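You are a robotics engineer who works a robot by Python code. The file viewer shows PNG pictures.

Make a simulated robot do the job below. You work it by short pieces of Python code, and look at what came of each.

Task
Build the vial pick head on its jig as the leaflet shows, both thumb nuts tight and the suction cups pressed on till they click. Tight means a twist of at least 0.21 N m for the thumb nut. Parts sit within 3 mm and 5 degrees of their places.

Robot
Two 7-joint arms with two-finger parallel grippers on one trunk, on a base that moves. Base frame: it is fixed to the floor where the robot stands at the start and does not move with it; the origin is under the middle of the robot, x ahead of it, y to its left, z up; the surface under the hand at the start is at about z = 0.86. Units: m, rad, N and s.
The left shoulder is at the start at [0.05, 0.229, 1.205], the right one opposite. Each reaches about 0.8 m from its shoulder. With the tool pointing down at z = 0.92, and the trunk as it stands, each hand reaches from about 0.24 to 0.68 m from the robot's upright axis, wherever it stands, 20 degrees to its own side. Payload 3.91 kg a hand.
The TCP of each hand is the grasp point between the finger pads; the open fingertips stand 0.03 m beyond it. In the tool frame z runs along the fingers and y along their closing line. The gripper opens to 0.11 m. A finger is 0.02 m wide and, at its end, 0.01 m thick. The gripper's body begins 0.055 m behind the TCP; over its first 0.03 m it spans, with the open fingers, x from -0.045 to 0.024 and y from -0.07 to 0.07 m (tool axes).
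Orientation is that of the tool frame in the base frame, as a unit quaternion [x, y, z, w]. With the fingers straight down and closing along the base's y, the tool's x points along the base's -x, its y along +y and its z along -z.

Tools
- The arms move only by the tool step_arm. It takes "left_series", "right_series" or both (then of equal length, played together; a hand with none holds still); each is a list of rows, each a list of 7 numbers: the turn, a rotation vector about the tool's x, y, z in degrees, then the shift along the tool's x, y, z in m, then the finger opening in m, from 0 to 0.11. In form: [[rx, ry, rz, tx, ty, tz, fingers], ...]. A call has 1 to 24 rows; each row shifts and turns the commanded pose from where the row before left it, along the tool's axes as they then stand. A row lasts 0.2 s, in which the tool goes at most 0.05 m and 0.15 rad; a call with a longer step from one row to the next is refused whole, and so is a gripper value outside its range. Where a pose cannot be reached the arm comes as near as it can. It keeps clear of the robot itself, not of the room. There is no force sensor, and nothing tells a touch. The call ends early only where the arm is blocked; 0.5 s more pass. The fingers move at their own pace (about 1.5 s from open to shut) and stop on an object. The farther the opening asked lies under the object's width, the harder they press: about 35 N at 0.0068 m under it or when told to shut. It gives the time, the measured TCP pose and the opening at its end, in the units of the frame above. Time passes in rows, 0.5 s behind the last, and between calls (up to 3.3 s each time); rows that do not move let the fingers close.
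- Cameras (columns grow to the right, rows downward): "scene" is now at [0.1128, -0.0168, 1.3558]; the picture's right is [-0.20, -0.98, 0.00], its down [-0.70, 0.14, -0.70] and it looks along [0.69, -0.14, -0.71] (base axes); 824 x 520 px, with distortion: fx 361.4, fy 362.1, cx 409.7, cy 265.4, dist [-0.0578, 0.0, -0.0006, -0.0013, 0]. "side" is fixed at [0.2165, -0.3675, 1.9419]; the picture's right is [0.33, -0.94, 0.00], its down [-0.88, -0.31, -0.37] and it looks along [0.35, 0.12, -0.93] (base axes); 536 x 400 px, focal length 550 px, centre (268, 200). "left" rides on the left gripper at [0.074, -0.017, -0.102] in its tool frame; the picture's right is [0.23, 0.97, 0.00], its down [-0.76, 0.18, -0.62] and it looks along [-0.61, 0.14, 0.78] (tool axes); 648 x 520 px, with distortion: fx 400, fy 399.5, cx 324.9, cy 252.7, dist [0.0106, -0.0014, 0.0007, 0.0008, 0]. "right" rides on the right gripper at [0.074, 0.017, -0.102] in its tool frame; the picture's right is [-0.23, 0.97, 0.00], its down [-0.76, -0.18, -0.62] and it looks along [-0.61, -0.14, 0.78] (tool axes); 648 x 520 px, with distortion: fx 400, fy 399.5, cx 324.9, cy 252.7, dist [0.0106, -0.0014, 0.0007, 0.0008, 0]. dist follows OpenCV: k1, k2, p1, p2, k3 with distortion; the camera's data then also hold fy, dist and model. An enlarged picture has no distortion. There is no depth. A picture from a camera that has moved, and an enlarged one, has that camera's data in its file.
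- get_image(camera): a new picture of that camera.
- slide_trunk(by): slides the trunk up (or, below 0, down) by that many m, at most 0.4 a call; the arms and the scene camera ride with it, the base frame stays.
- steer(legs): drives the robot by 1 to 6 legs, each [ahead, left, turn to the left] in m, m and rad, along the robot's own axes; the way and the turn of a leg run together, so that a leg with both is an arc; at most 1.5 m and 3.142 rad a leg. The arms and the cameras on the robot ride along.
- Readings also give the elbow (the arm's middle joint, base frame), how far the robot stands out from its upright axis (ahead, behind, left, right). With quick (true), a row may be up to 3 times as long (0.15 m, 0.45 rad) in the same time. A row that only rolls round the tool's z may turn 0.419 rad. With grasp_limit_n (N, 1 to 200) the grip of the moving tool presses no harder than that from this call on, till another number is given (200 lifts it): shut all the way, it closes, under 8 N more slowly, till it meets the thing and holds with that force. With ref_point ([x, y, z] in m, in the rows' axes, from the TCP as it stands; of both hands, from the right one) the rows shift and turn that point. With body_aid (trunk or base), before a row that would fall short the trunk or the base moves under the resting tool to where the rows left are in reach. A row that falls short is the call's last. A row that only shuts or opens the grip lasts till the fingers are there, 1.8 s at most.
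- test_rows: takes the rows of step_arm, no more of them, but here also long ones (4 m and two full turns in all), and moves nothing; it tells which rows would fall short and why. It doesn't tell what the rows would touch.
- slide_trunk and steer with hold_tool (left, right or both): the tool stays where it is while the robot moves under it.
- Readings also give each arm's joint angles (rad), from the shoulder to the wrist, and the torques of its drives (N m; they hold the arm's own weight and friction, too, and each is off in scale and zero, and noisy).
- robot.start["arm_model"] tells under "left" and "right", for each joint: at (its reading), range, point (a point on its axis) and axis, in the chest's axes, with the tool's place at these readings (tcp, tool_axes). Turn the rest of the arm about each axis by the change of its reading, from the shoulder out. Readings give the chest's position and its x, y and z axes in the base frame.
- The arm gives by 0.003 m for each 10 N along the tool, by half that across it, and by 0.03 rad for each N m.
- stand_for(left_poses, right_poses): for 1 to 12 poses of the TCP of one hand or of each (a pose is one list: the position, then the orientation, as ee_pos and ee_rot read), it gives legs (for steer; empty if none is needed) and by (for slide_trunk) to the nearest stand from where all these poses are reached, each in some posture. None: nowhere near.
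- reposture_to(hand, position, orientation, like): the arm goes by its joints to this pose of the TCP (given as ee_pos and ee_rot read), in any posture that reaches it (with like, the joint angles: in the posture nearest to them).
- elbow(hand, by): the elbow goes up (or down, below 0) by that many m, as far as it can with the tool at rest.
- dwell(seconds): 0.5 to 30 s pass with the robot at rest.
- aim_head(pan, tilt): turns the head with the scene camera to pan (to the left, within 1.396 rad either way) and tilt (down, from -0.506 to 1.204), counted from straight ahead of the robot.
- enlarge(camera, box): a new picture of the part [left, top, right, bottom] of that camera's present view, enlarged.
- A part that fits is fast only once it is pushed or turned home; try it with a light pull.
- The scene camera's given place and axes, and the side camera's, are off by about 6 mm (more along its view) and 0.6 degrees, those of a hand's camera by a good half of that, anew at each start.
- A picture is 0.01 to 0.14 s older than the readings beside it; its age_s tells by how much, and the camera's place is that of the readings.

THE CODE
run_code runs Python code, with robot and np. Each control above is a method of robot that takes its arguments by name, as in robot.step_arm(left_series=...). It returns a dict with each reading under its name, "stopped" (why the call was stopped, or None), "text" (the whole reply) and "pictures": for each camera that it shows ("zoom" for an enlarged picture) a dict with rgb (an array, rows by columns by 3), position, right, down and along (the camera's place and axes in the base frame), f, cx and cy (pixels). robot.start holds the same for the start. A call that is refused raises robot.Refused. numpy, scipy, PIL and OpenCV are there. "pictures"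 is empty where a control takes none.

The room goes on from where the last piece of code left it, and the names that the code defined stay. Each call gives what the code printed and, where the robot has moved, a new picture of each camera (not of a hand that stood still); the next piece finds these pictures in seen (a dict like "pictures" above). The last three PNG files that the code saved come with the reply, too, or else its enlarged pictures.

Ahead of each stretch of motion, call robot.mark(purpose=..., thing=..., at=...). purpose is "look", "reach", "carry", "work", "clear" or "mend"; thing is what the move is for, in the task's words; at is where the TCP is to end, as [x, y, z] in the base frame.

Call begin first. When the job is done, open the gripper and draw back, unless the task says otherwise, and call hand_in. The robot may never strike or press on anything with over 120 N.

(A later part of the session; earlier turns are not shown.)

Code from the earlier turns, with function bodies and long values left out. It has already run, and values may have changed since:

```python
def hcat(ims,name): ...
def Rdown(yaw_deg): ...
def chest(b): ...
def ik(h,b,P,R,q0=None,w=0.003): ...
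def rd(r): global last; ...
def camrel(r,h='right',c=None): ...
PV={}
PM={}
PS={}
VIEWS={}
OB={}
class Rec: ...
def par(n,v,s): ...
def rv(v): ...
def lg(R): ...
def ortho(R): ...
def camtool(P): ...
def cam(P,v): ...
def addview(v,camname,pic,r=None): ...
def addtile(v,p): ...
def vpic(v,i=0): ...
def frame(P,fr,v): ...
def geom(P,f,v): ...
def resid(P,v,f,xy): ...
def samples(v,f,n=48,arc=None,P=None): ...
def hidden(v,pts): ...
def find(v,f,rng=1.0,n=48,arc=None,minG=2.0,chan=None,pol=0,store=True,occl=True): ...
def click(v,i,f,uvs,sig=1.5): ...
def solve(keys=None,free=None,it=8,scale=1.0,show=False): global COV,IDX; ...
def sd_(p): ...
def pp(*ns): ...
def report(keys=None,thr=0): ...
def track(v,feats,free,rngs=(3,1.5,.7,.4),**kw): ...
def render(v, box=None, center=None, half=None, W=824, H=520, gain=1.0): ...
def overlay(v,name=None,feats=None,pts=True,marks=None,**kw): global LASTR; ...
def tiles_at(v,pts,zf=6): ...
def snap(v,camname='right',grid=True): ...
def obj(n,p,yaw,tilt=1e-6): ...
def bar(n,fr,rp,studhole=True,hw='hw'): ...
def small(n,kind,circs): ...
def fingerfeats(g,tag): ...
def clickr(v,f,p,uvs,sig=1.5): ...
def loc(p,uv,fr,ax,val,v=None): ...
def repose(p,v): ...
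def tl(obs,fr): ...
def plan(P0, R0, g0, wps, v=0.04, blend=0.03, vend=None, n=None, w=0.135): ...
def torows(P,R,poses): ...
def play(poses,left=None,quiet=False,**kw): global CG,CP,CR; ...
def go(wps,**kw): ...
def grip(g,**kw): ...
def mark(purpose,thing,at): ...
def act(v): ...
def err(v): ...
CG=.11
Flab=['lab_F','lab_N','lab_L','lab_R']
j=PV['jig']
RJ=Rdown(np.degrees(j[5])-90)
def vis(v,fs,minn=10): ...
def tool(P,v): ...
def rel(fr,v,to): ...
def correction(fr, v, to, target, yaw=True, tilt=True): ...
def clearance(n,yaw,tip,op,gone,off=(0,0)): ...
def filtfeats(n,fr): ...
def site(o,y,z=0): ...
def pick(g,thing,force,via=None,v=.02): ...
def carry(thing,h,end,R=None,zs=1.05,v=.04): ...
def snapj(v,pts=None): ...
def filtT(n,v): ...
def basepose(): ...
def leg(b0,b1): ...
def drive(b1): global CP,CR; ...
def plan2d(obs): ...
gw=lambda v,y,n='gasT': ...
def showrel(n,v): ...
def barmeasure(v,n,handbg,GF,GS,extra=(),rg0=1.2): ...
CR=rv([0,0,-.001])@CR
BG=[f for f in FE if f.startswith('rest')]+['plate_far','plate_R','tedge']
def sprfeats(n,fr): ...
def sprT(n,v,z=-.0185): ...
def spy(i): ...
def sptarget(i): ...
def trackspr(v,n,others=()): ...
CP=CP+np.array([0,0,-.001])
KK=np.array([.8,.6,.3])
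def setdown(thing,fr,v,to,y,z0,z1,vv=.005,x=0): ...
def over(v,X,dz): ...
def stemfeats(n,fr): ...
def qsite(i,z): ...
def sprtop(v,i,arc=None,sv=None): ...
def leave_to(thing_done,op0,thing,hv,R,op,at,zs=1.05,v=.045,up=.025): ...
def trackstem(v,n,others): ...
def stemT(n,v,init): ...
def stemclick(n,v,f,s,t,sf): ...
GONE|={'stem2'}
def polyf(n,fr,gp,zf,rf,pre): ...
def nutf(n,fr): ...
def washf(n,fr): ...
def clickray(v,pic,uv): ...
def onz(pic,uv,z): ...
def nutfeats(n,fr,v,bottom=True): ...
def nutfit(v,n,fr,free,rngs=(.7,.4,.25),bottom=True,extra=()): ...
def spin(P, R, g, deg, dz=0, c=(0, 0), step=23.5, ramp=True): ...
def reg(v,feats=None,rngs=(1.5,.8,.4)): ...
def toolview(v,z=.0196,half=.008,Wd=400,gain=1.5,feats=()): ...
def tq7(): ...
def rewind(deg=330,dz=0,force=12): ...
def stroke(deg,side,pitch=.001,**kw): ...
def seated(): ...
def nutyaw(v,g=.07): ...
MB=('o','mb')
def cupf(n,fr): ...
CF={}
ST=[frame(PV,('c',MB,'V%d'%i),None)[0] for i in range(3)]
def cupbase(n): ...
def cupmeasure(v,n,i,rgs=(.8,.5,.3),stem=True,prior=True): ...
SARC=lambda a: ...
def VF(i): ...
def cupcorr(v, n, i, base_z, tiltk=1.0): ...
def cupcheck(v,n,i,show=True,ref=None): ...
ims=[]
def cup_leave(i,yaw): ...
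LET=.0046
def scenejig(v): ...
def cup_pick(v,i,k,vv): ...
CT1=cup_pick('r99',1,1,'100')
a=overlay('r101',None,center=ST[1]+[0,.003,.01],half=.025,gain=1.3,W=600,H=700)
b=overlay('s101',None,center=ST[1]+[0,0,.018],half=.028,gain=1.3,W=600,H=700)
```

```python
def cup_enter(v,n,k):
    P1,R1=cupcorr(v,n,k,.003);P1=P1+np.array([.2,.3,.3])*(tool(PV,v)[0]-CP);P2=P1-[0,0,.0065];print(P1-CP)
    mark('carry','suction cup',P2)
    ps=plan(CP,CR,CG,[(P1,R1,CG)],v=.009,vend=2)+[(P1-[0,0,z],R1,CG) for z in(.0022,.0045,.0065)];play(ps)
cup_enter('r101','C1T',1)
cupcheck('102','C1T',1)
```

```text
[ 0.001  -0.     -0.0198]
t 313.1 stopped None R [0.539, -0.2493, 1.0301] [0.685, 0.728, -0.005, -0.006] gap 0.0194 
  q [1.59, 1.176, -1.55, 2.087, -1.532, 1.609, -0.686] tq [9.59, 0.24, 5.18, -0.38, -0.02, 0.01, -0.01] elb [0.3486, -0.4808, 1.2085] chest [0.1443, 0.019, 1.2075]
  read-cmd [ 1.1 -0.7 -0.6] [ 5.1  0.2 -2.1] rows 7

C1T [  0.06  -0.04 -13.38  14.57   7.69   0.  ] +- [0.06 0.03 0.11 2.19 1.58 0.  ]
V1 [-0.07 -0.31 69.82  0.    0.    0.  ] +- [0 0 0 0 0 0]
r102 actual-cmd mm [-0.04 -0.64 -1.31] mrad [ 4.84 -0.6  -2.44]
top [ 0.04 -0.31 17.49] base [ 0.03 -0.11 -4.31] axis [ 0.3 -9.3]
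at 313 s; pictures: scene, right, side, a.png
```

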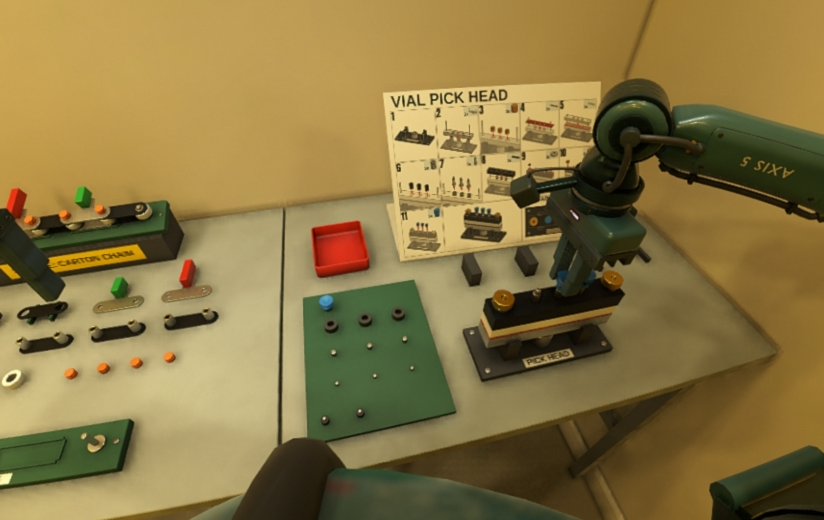

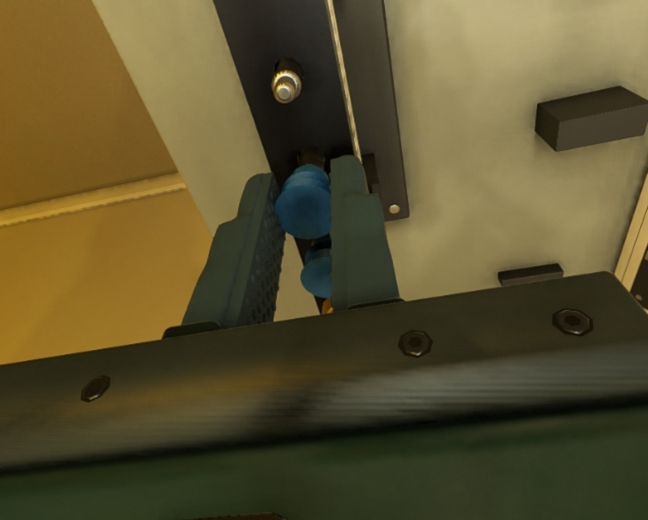

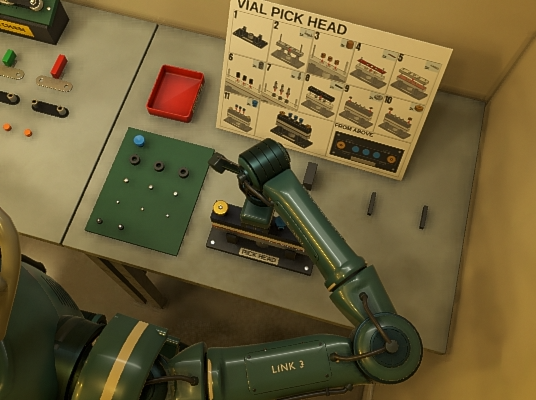

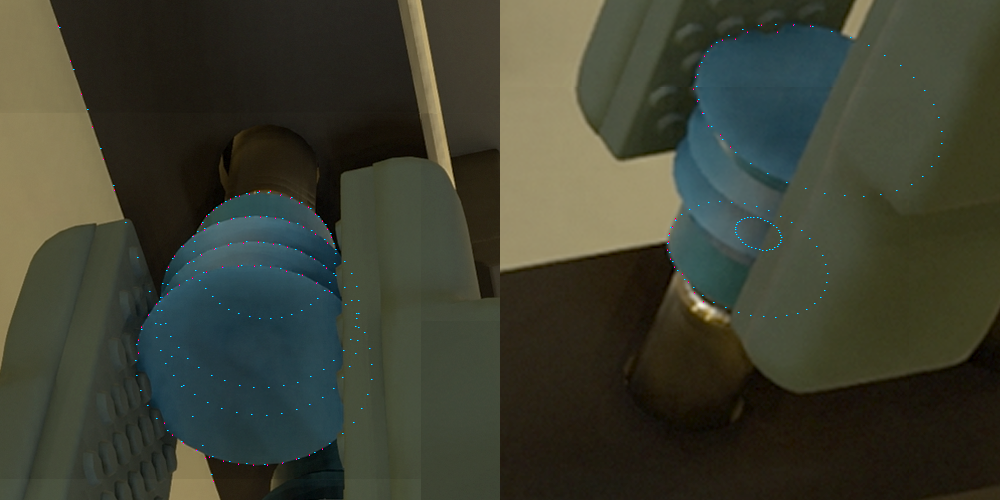

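```python
def cup_press(n,k,base,v1,v2):
    P=CP+[0,.0002,-(base+.0075)-.0065];mark('work','suction cup',P)
    play([(CP+(P-CP)*q,CR,CG) for q in(.28,.56,.82,1)])
    top,b=cupcheck(v1,n,k);d=(tool(PV,'r'+v1)[0]-CP)[2];print('== pressed: base %.2f defl %.2f'%(b[2]*1000,d*1000))
    ims=[overlay('s'+v1,None,feats=[],center=ST[k]+[0,0,-.008],half=.012,gain=1.8,W=300,H=400)]
    assert -.0082<b[2]<-.0069 and d>.004
    up=d+.0026+.0018;P=CP+[0,0,up];mark('work','suction cup',P)
    play([(CP+[0,0,up*q],CR,CG) for q in(.4,.72,.9,1)])
    top,b=cupcheck(v2,n,k);d=(tool(PV,'r'+v2)[0]-CP)[2];print('== pulled: base %.2f defl %.2f'%(b[2]*1000,d*1000))
    ims.append(overlay('s'+v2,None,feats=[],center=ST[k]+[0,0,-.008],half=.012,gain=1.8,W=300,H=400));hcat(ims,'b.png')
cup_press('C1T',1,-.0043,'103','104')
```

```text
t 314.1 stopped None R [0.5376, -0.2486, 1.027] [0.686, 0.728, -0.004, -0.004] gap 0.0194 
  q [1.58, 1.175, -1.553, 2.086, -1.545, 1.599, -0.686] tq [4.42, -0.5, 1.99, -0.76, -0.35, -0.5, 0.02] elb [0.3518, -0.4802, 1.2089] chest [0.1425, 0.0203, 1.2081]
  read-cmd [-0.3 -0.2  6. ] [ 3.8 -4.1 -3.5] rows 4

C1T [  0.01  -0.03 -13.28  14.12   4.53   0.  ] +- [0.06 0.03 0.11 2.2  1.54 0.  ]
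V1 [-0.07 -0.31 69.82  0.    0.    0.  ] +- [0 0 0 0 0 0]
r103 actual-cmd mm [ 0.18 -0.14  5.13] mrad [ 3.31 -4.18 -2.84]
top [ 0.36  0.42 14.33] base [ 0.42  0.51 -7.47] axis [-2.8 -4.4]
== pressed: base -7.47 defl 5.13
t 315.1 stopped None R [0.5383, -0.249, 1.0286] [0.685, 0.729, -0.004, -0.007] gap 0.0194 
  q [1.585, 1.176, -1.546, 2.087, -1.534, 1.609, -0.684] tq [10.29, 0.89, 5.75, -0.32, -0.22, 0.1, -0.01] elb [0.3501, -0.4788, 1.2114] chest [0.1447, 0.0204, 1.2069]
  read-cmd [ 0.4 -0.6 -1.9] [ 7.9  0.2 -0.7] rows 4

C1T [  0.03  -0.02 -13.32  13.25   2.78   0.  ] +- [0.06 0.03 0.11 2.2  1.54 0.  ]
V1 [-0.07 -0.31 69.82  0.    0.    0.  ] +- [0 0 0 0 0 0]
r104 actual-cmd mm [-0.12 -0.22 -1.83] mrad [ 6.14  0.31 -2.31]
top [ 0.01  0.37 16.86] base [-0.04  0.49 -4.94] axis [ 2.4 -5.7]
== pulled: base -4.94 defl -1.83
at 315 s; pictures: scene, side, a.png, b.png
```

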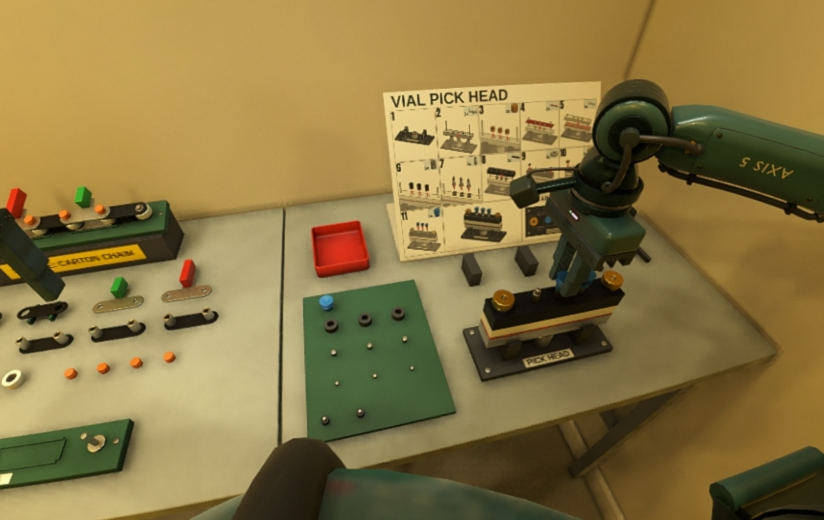

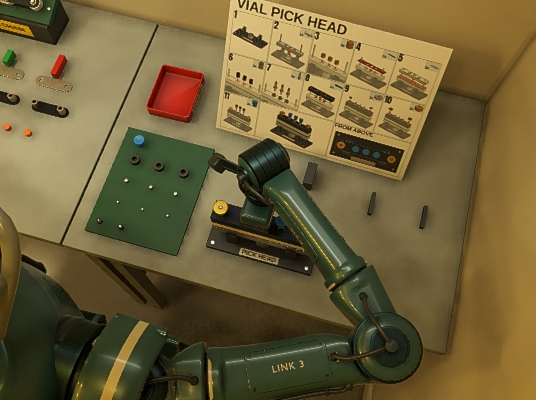

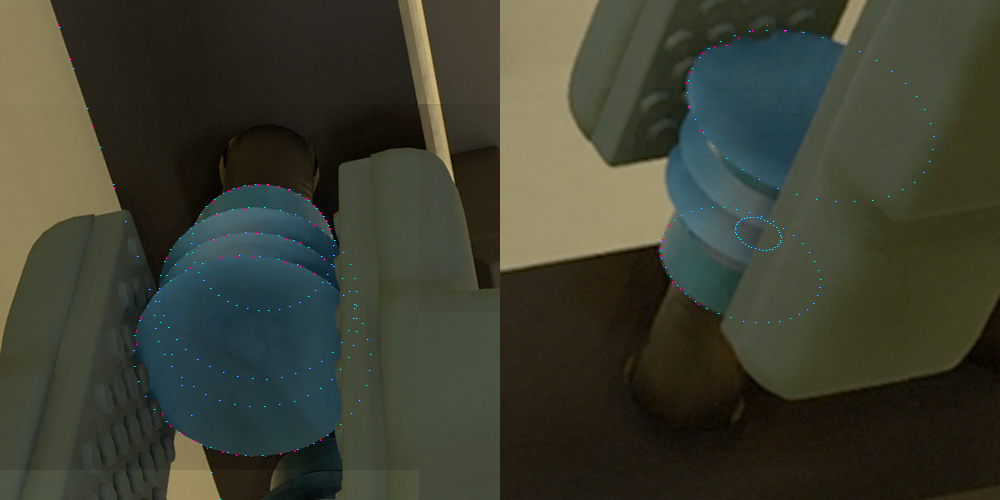

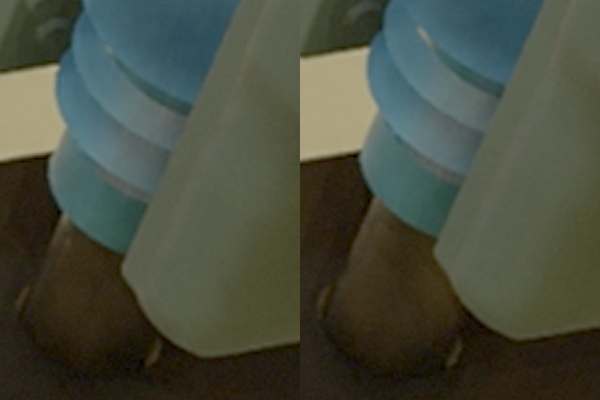

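```python
LET=.0036
cup_leave(3,-135)
snap('r105')
track('r105',CF[3],['v:r105'],rngs=(2,1,.4));err('r105');report([k for k in OB if k[0]=='r105'])
overlay('r105','a.png',center=PV['C3'][:3]-[0,0,.005],half=.05,gain=1.3)
scenejig('105')
overlay('s105','b.png',feats=['K0_r','K0_c','K1_r','K1_c','V2_u'],center=site('ma',0,.06),half=.07,gain=1.4,W=1000,H=600)
```

```text
t 318.9 stopped None R [0.6566, 0.0755, 0.9307] [0.924, 0.382, 0.0, 0.002] gap 0.0307 
  q [1.466, 0.017, -1.691, 1.101, -1.613, 1.415, 0.342] tq [16.18, 0.09, 4.58, 0.05, -0.16, -0.09, -0.05] elb [0.5087, -0.1832, 1.1714] chest [0.1445, 0.0197, 1.2036]
  read-cmd [ 3.2 -1.2 -1.3] [-3.7 -1.5 -1.4] rows 13
r105 actual-cmd mm [ 2.05  0.44 -0.66] mrad [-2.76 -1.7  -0.92]
r105/C3_r n48 0.3 in95%; r105/C3_a n11 0.2 in90%; r105/C3_b n18 0.3 in100%; r105/C3_c n17 0.5 in88%;
at 319 s; pictures: scene, right, side, a.png, b.png
```

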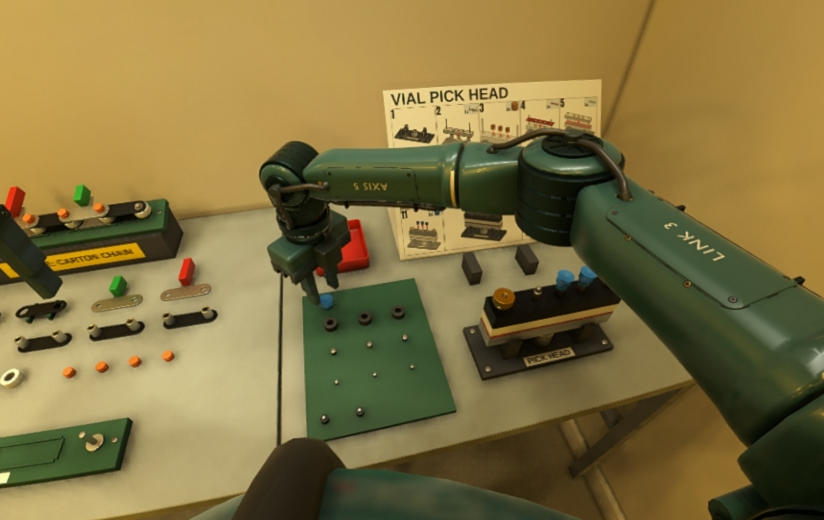

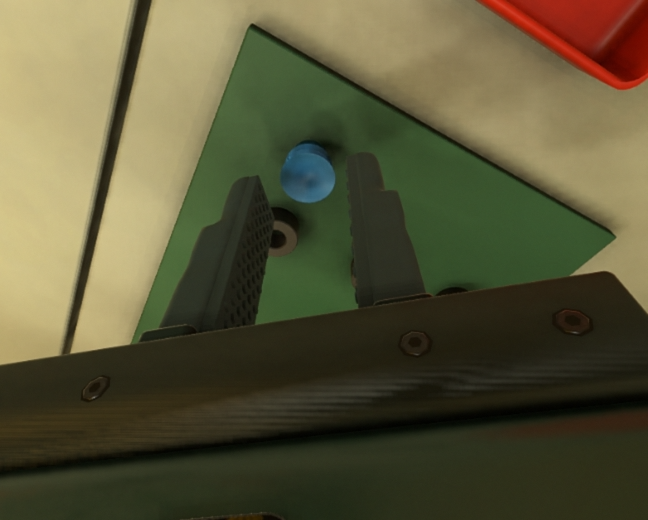

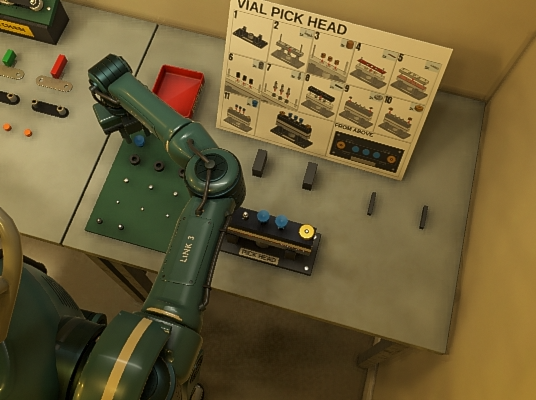

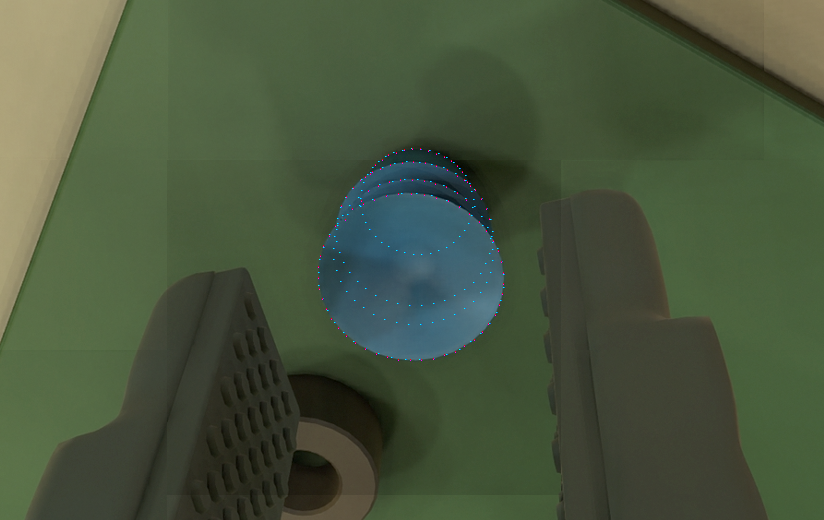

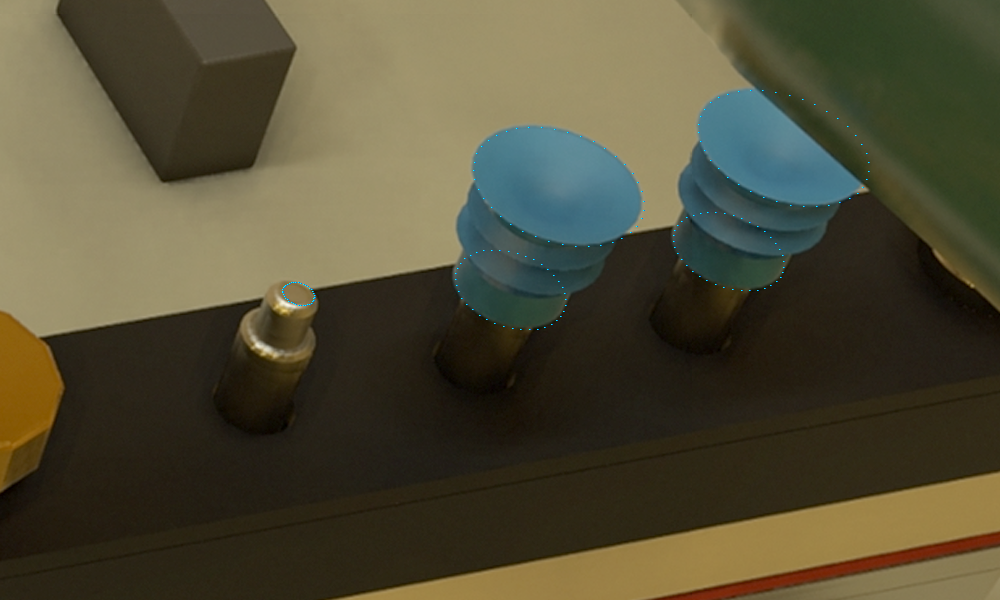

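```python
KK0=KK.copy();KK=np.array([.45,.6,.3])
CT3=cup_pick('r105',3,2,'106');KK=KK0
snapj('107')
track('r107',CT3,['C3T'],rngs=(1.2,.6,.3));pp('C3T')
REF3=BG+['tb_N2']
track('r107',REF3,['v:r107'],rngs=(2,1,.5))
PV['V2'][:3]=PM['V2'][:3]=[0,.0337,.0699];PS['V2'][:3]=[.0007,.0007,.0004]
cupmeasure('107','C3T',2)
a=overlay('r107',None,center=ST[2]+[0,.003,.01],half=.025,gain=1.3,W=600,H=700)
b=overlay('s107',None,center=ST[2]+[0,0,.018],half=.028,gain=1.3,W=600,H=700);hcat([a,b],'a.png')
```

```text
t 321.3 stopped None R [0.6534, 0.076, 0.9034] [0.924, 0.382, 0.001, 0.002] gap 0.0192 
  q [1.421, 0.009, -1.717, 1.08, -1.641, 1.372, 0.339] tq [15.72, -0.13, 4.59, -0.01, -0.16, -0.05, -0.03] elb [0.5097, -0.1811, 1.1531] chest [0.1445, 0.0197, 1.2036]
  read-cmd [ 1.1 -0.5 -0.5] [-2.9 -3.4 -1.4] rows 1
C3T [  0.01  -0.05 -13.26   6.16  -0.01   0.  ] +- [0.08 0.04 0.15 2.38 1.65 0.  ]
r106/C3T_r n30 0.3 in93%; r106/C3T_a n11 0.3 in90%; r106/C3T_b n14 0.3 in100%; r106/C3T_c n17 0.4 in100%; 
t 324.3 stopped None R [0.5345, -0.214, 1.0563] [0.686, 0.727, 0.001, 0.001] gap 0.0192 
  q [1.635, 1.091, -1.508, 2.115, -1.482, 1.655, -0.564] tq [9.38, -0.64, 4.83, -1.07, -0.13, -0.01, 0.03] elb [0.3697, -0.4694, 1.2197] chest [0.1451, 0.0217, 1.2072]
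  read-cmd [-0.8  0.7 -0.7] [ 0.1 -2.8 -4.8] rows 13
C3T [  0.12  -0.07 -13.4    6.54   3.03   0.  ] +- [0.08 0.04 0.16 2.3  1.65 0.  ]

C3T [ -0.    -0.02 -13.17   5.38   1.85   0.  ] +- [0.06 0.04 0.12 2.16 1.52 0.  ]
V2 [ 0.07 34.09 69.93  0.    0.    0.  ] +- [0.05 0.1  0.14 0.   0.   0.  ]
r107 actual-cmd mm [-1.37 -0.02 -0.89] mrad [ 2.5  -1.93 -4.19]
top [-1.92  0.09 44.36] base [-1.76  0.19 22.56] axis [-7.4 -4.3]
at 324 s; pictures: scene, right, side, a.png
```

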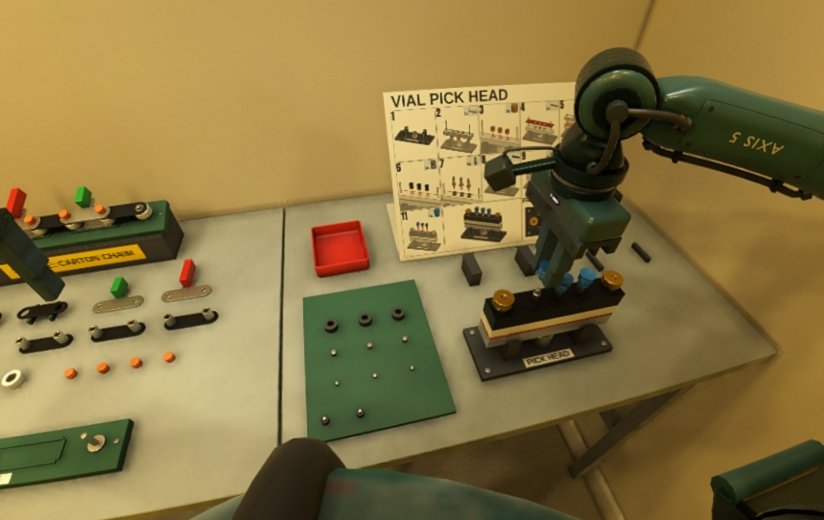

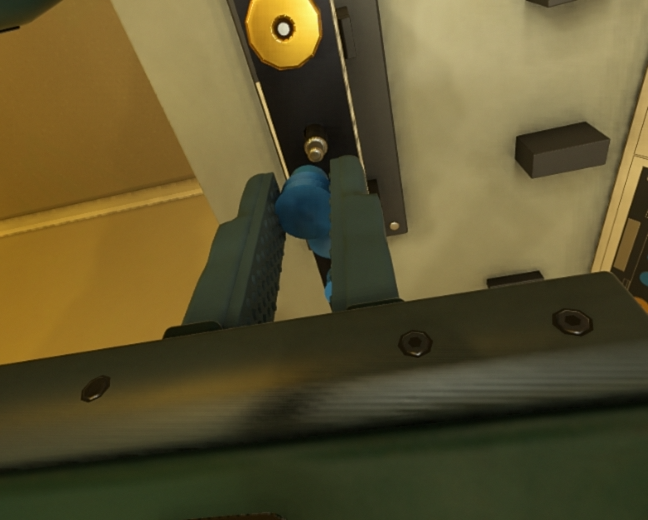

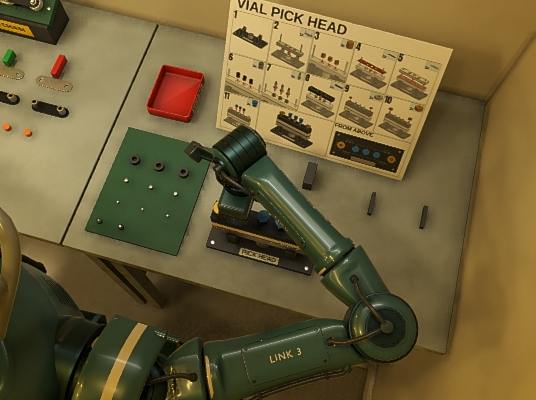

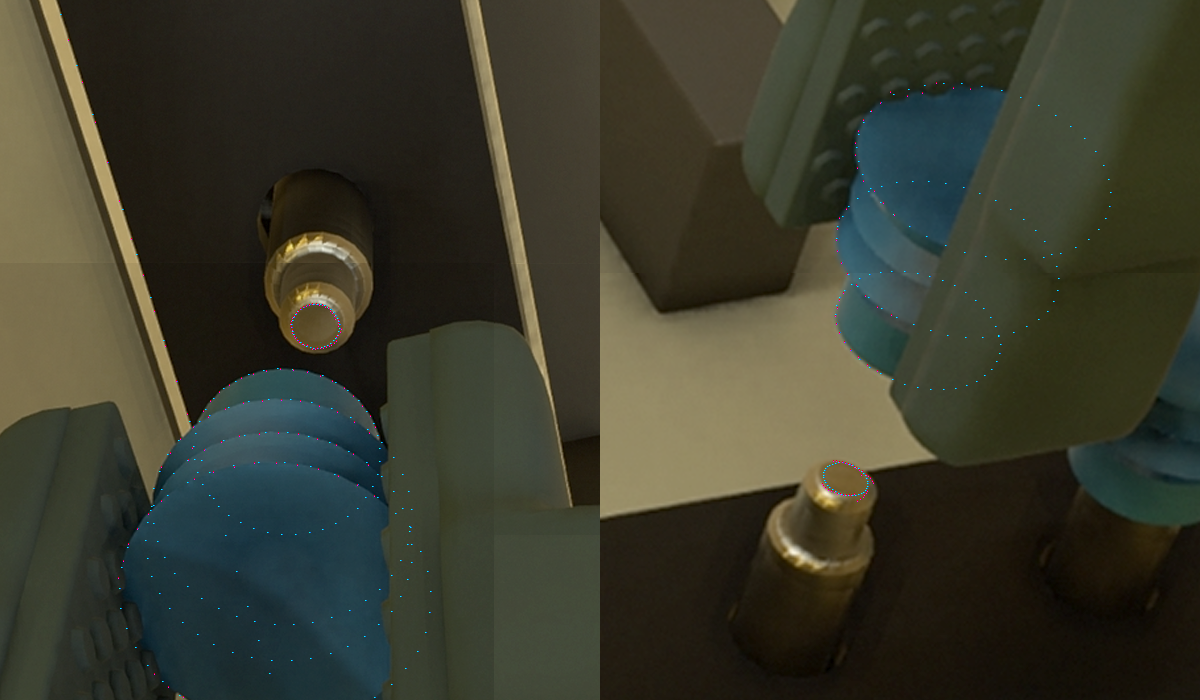

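```python
P1,R1=cupcorr('r107','C3T',2,.003);P1=P1+np.array([.75,.3,.2])*(tool(PV,'r107')[0]-CP)+[0,.0002,0];P2=P1-[0,0,.0065];print(P1-CP)
mark('carry','suction cup',P2)
play(plan(CP,CR,CG,[(P1,R1,CG)],v=.009,vend=2)+[(P1-[0,0,z],R1,CG) for z in(.0022,.0045,.0065)])
top,b=cupcheck('108','C3T',2,ref=REF3)
```

```text
[ 0.001   0.0003 -0.0197]
t 325.9 stopped None R [0.5366, -0.2159, 1.0305] [0.686, 0.727, -0.002, 0.002] gap 0.0192 
  q [1.609, 1.084, -1.571, 2.114, -1.539, 1.597, -0.564] tq [9.76, 0.05, 4.75, -0.5, -0.11, -0.06, 0.02] elb [0.3755, -0.4677, 1.2126] chest [0.1451, 0.0217, 1.2068]
  read-cmd [ 0.3 -1.5 -0.3] [-1.  -7.4 -4.8] rows 7

C3T [  0.    -0.03 -13.17   5.34   3.58   0.  ] +- [0.06 0.03 0.11 2.19 1.54 0.  ]
V2 [ 0.07 34.09 69.93  0.    0.    0.  ] +- [0 0 0 0 0 0]
r108 actual-cmd mm [ 0.1   0.04 -1.32] mrad [-1.54 -6.38 -5.42]
top [ 0.5   0.17 17.69] base [ 0.59  0.11 -4.11] axis [-4.1  2.5]
at 326 s; pictures: scene, right, side, a.png
```

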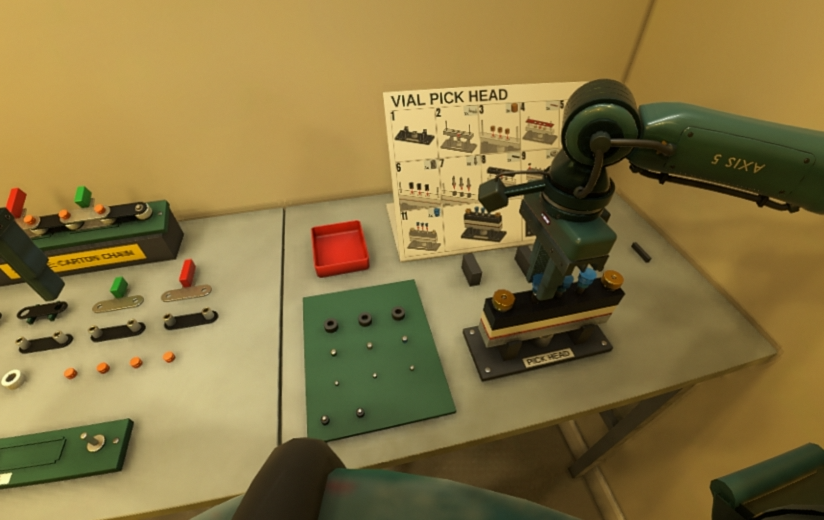

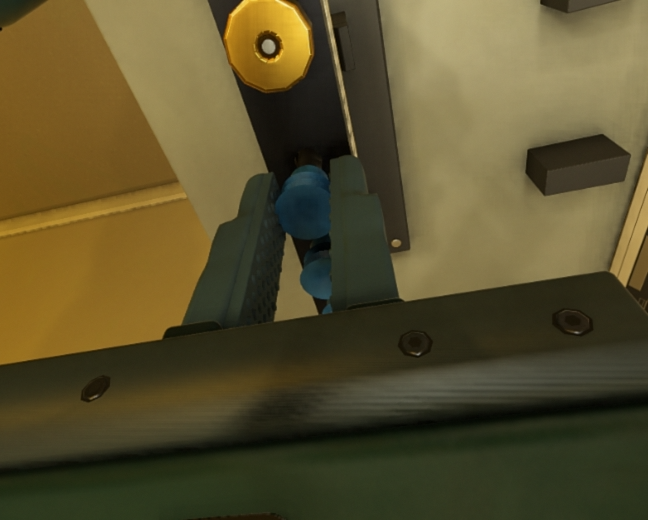

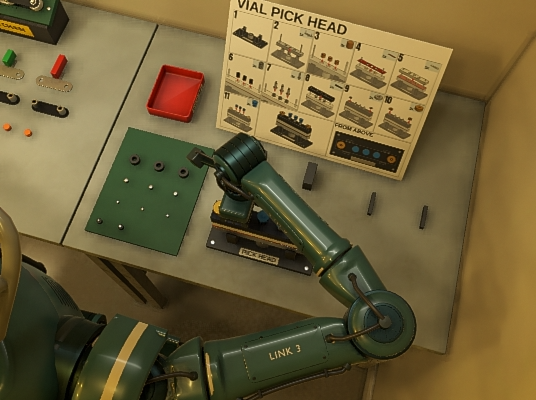

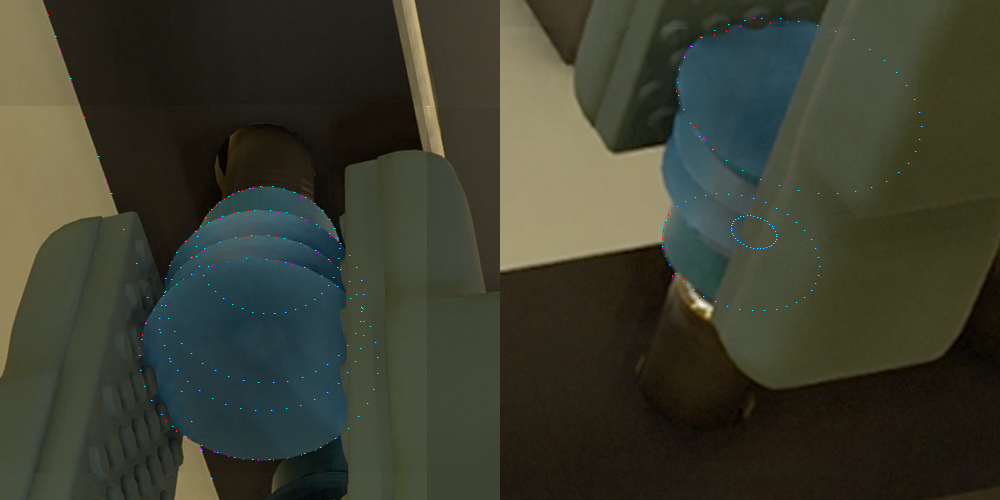

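```python
P=CP+[-.0007,-.0001,-(b[2]+.0075)-.0065];mark('work','suction cup',P);A=np.r_[P[:2],CP[2]]
play([(A+(P-A)*q,CR,CG) for q in(.2,.5,.8,1)])
top,b=cupcheck('109','C3T',2,ref=REF3);d=(tool(PV,'r109')[0]-CP)[2];print('== pressed: base %.2f defl %.2f'%(b[2]*1000,d*1000))
ims=[overlay('s109',None,feats=[],center=ST[2]+[0,0,-.008],half=.012,gain=1.8,W=300,H=400)]
assert -.0082<b[2]<-.0069 and d>.004
up=d+.0026+.0019;P=CP+[0,0,up];mark('work','suction cup',P)
play([(CP+[0,0,up*q],CR,CG) for q in(.4,.72,.9,1)])
top,b=cupcheck('110','C3T',2,ref=REF3);d=(tool(PV,'r110')[0]-CP)[2];print('== pulled: base %.2f defl %.2f'%(b[2]*1000,d*1000))
ims.append(overlay('s110',None,feats=[],center=ST[2]+[0,0,-.008],half=.012,gain=1.8,W=300,H=400));hcat(ims,'b.png')
```

```text
t 327.0 stopped None R [0.536, -0.2138, 1.0255] [0.687, 0.727, -0.001, 0.002] gap 0.0192 
  q [1.599, 1.089, -1.573, 2.115, -1.55, 1.587, -0.567] tq [4.75, 0.7, 1.45, -0.42, -0.02, 0.06, -0.05] elb [0.373, -0.4671, 1.2092] chest [0.1441, 0.0204, 1.2068]
  read-cmd [0.4 0.7 4.6] [ 0.4 -8.8 -6.3] rows 4

C3T [ -0.02  -0.02 -13.12   6.31   3.48   0.  ] +- [0.06 0.03 0.11 2.18 1.53 0.  ]
V2 [ 0.07 34.09 69.93  0.    0.    0.  ] +- [0 0 0 0 0 0]
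r109 actual-cmd mm [-0.12  0.21  4.98] mrad [  0.88 -10.33  -4.85]
top [-0.36  0.34 14.15] base [-0.16  0.33 -7.65] axis [-9.2  0.4]
== pressed: base -7.65 defl 4.98
t 328.1 stopped None R [0.5347, -0.2147, 1.0283] [0.687, 0.727, -0.002, -0.001] gap 0.0192 
  q [1.604, 1.087, -1.566, 2.117, -1.538, 1.597, -0.565] tq [10.57, 0.85, 5.44, -0.31, 0.04, 0.17, -0.02] elb [0.3718, -0.467, 1.2124] chest [0.1441, 0.0201, 1.2063]
  read-cmd [-0.9 -0.2 -2. ] [ 3.1 -3.  -6.3] rows 4

C3T [  0.    -0.01 -13.16   5.31   4.14   0.  ] +- [0.06 0.03 0.11 2.21 1.53 0.  ]
V2 [ 0.07 34.09 69.93  0.    0.    0.  ] +- [0 0 0 0 0 0]
r110 actual-cmd mm [-0.28  0.06 -1.91] mrad [ 2.08 -3.72 -4.68]
top [-0.6   0.19 16.69] base [-0.57  0.23 -5.11] axis [-1.7 -1.8]
== pulled: base -5.11 defl -1.91
at 328 s; pictures: scene, side, a.png, b.png
```

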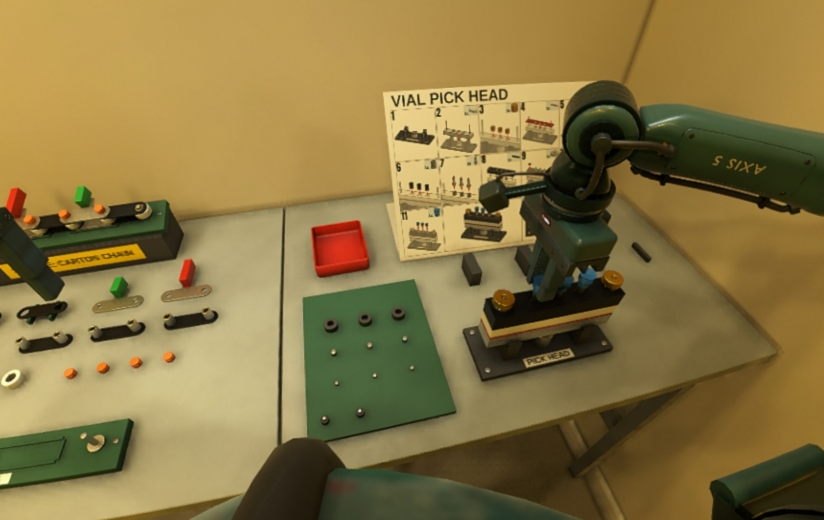

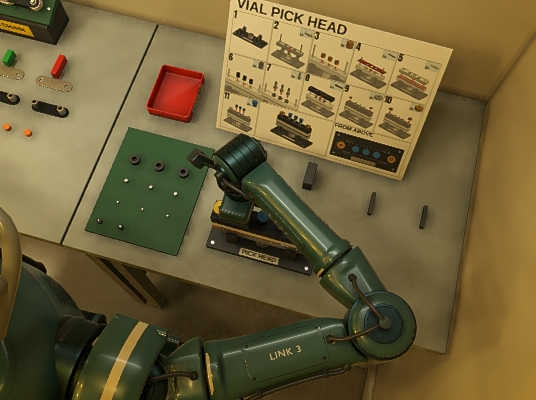

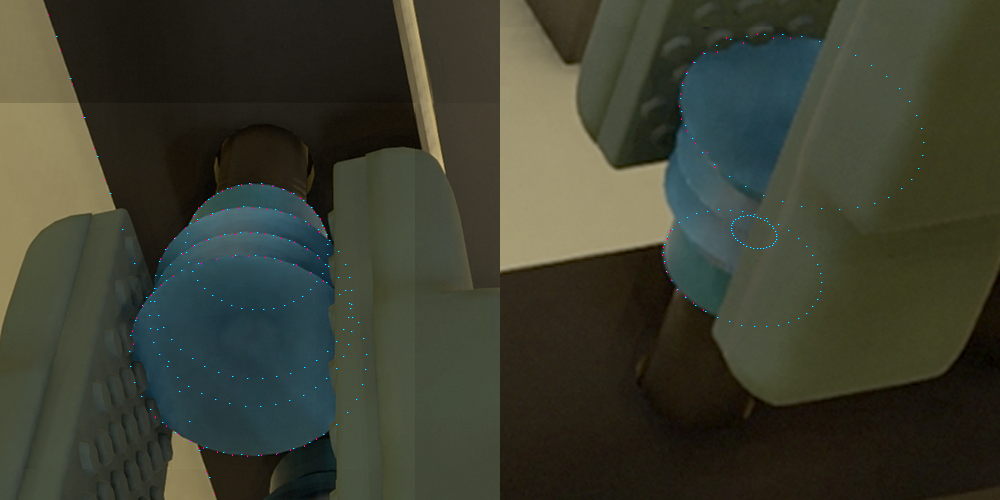

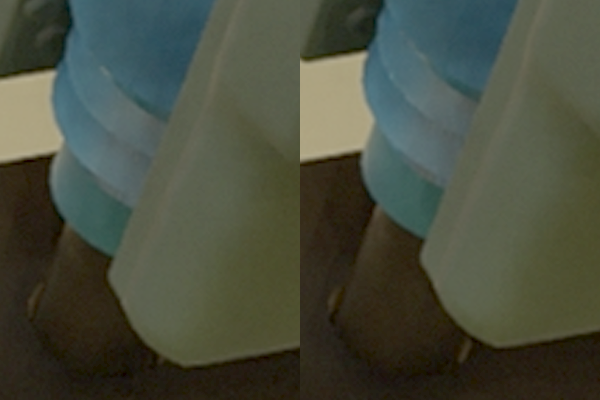

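```python
E=np.array([.52,-.25,1.15]);mark('clear','suction cup',E)
P=CP-[0,0,.0037];play([(P,CR,CG),(P,CR,CG),(P,CR,.036)],quiet=True)
go([(np.r_[CP[:2],CP[2]+.03],CR,.055),(np.r_[CP[:2],1.09],CR,.08),(E,RJ,.11)],blend=[.005,.025],v=.035,grasp_limit_n=200)
snap('r111');scenejig('111');tiles_at('s111',[site('ma',0,0),site('ma',.07,0),site('ma',-.07,0)])
track('r111',BG+['js2','tb_N2'],['v:r111'],rngs=(2,1,.5))
for i in range(3):
    n='K%d'%i
    for rg in(1,.5,.3):
        ks=[]
        for v in('s111','r111'):
            if find(v,n+'_r',rg):ks.append((v,n+'_r'))
        if find('s111',n+'_c',rg,arc=(-60,60)):ks.append(('s111',n+'_c'))
        solve(ks,[n],scale=4*rg)
    p,w=rel(('c',VF(i),n),'s111',MB);print(n,np.round(p*1000,1),np.round(np.degrees(w),1),[k[0] for k in ks])
overlay('s111','a.png',feats=[],center=site('ma',0,.03),half=.135,gain=1.4,W=1200,H=800)
overlay('r111','b.png',feats=[],center=site('ma',0,.06),half=.11,gain=1.3,W=700,H=900)
```

```text
t 330.7 stopped None R [0.5192, -0.2508, 1.1496] [0.687, 0.727, 0.001, 0.0] gap 0.1099 
  q [1.84, 1.164, -1.419, 2.066, -1.278, 1.864, -0.641] tq [8.55, -1.14, 4.46, -1.98, -0.19, -0.09, -0.07] elb [0.3464, -0.4804, 1.2486] chest [0.1435, 0.0208, 1.2063]
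  read-cmd [-0.8 -0.8 -0.4] [ 1.5 -1.4 -6.3] rows 6
K0 [ -0.1 -33.4  84.7] [-0.4  0.  -0. ] ['s111', 'r111', 's111']
K1 [-0.   0.3 84.8] [-0.4  0.  -0. ] ['s111', 'r111', 's111']
K2 [-0.9 34.3 84.8] [-0.3  0.2  0. ] ['s111', 'r111', 's111']
at 331 s; pictures: scene, right, side, a.png, b.png
```

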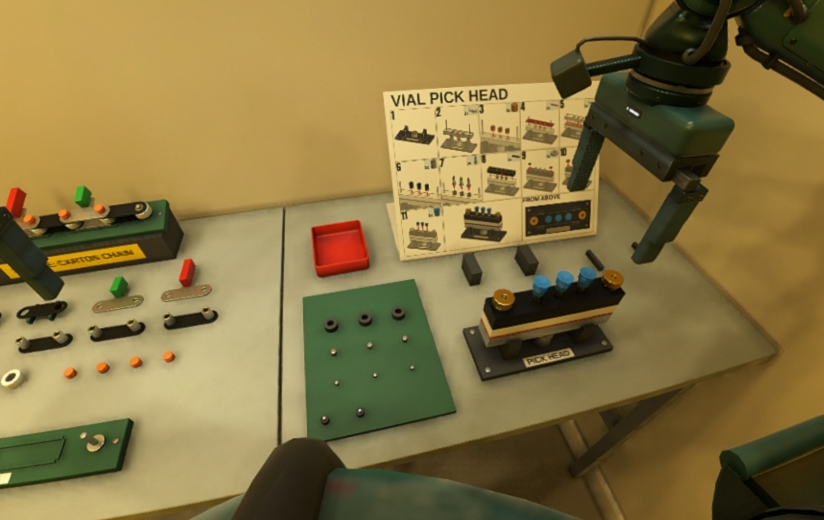

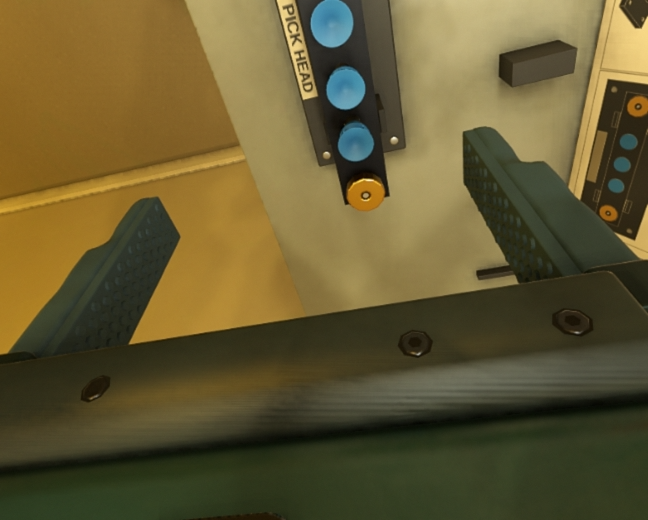

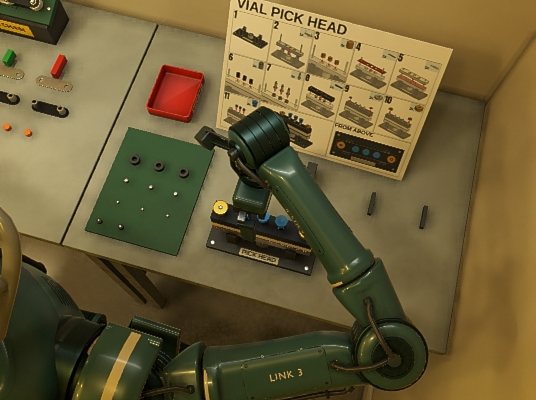

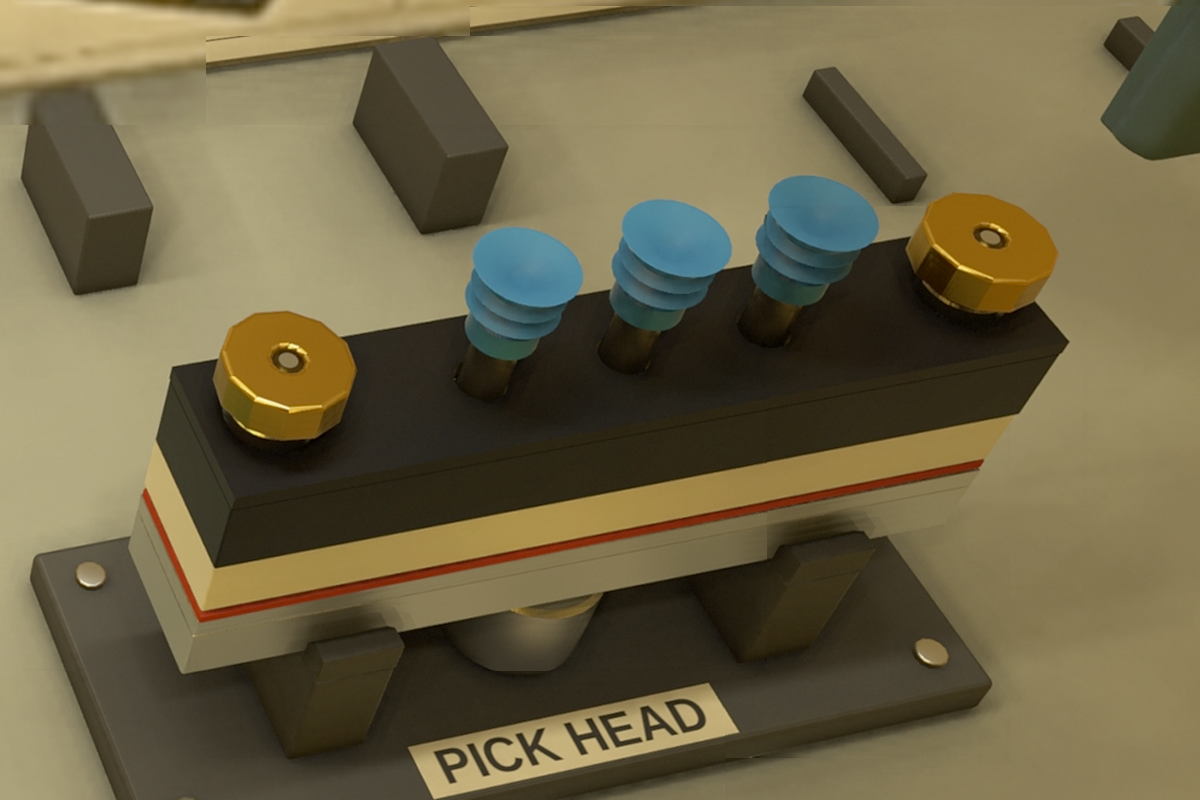

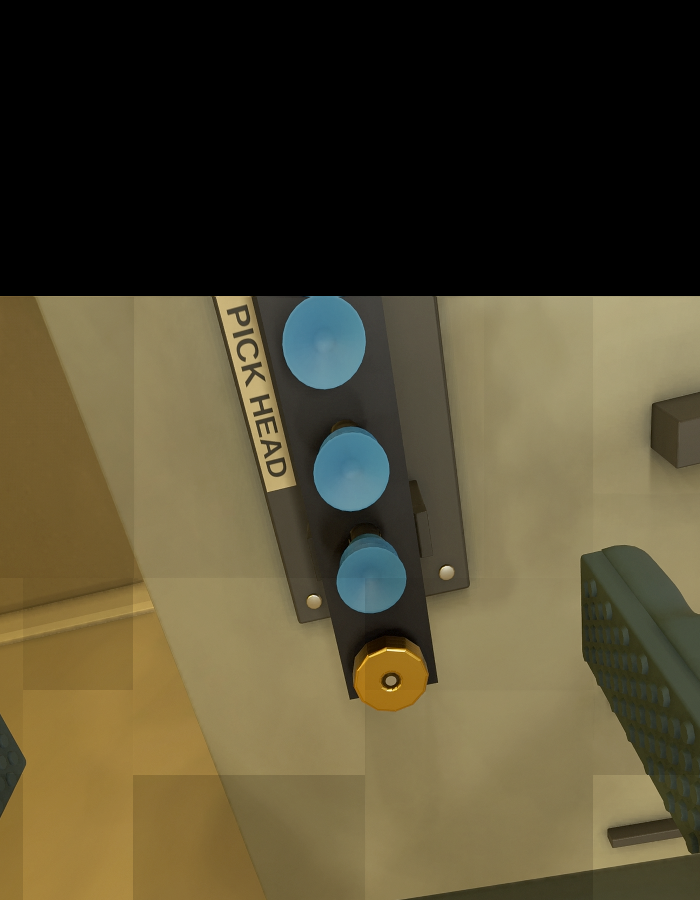

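```python
ims=[]
for n,y,yaw,vs in(('NL',.082,-154.1,['r107','s111']),('NR',-.082,-133.4,['r111','s111'])):
    par(n,np.r_[site('mb',y,.066),0,0,np.radians(yaw)],[.001,.001,.001,1e-6,1e-6,.1]);nutf(n,('o',n))
    for v in vs:
        Fq=nutfit(v,n,('o',n),[n],rngs=(.8,.5,.3),bottom=False);print(n,v,'yaw now %.1f, when tightened %.1f'%(np.degrees(PV[n][5]),yaw),np.round(rel(('o',n),v,MB)[0]*1000,1))
        ims.append(overlay(v,None,feats=Fq,center=PV[n][:3],half=.02,W=300,H=300,gain=1.3,pts=False))
hcat(ims,'a.png')
```

```text
NL r107 yaw now -154.2, when tightened -154.1 [ 0.  82.3 66.7]
NL s111 yaw now -152.9, when tightened -154.1 [ 2.1 80.6 63.9]
NR r111 yaw now -131.0, when tightened -133.4 [ -0.1 -83.8  63.1]
NR s111 yaw now -129.2, when tightened -133.4 [ -0.7 -82.4  65.4]
at 331 s; pictures: a.png
```

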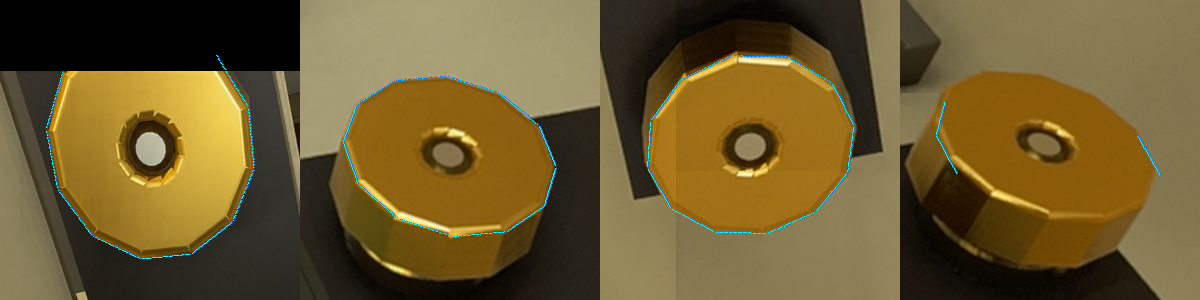

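```python
par('NR',np.r_[site('mb',-.082,.0663),0,0,np.radians(-133.4)],[.001,.001,1e-6,1e-6,1e-6,.1])
ims=[]
for v in('r111','s99','s86'):
    Fq=nutfit(v,'NR',('o','NR'),['NR'],rngs=(.6,.4,.3),bottom=True);print(v,'yaw %.1f'%np.degrees(PV['NR'][5]),np.round(rel(('o','NR'),v,MB)[0]*1000,1),len(Fq))
    ims.append(overlay(v,None,feats=Fq,center=PV['NR'][:3]-[0,0,.003],half=.02,W=400,H=400,gain=1.3,pts=False))
hcat(ims,'a.png')
```

```text
r111 yaw -133.6 [  0.1 -81.7  66.3] 16
s99 yaw -132.2 [  0.5 -82.3  66.3] 13
s86 yaw -131.3 [  0.4 -82.2  66.3] 13
at 331 s; pictures: a.png
```

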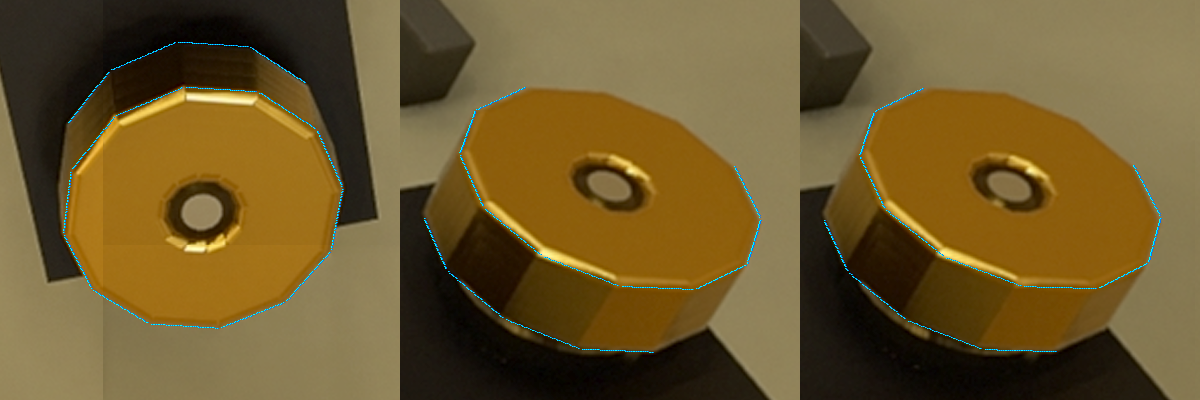

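Request:
hand_in()

```text
Handed in.
```

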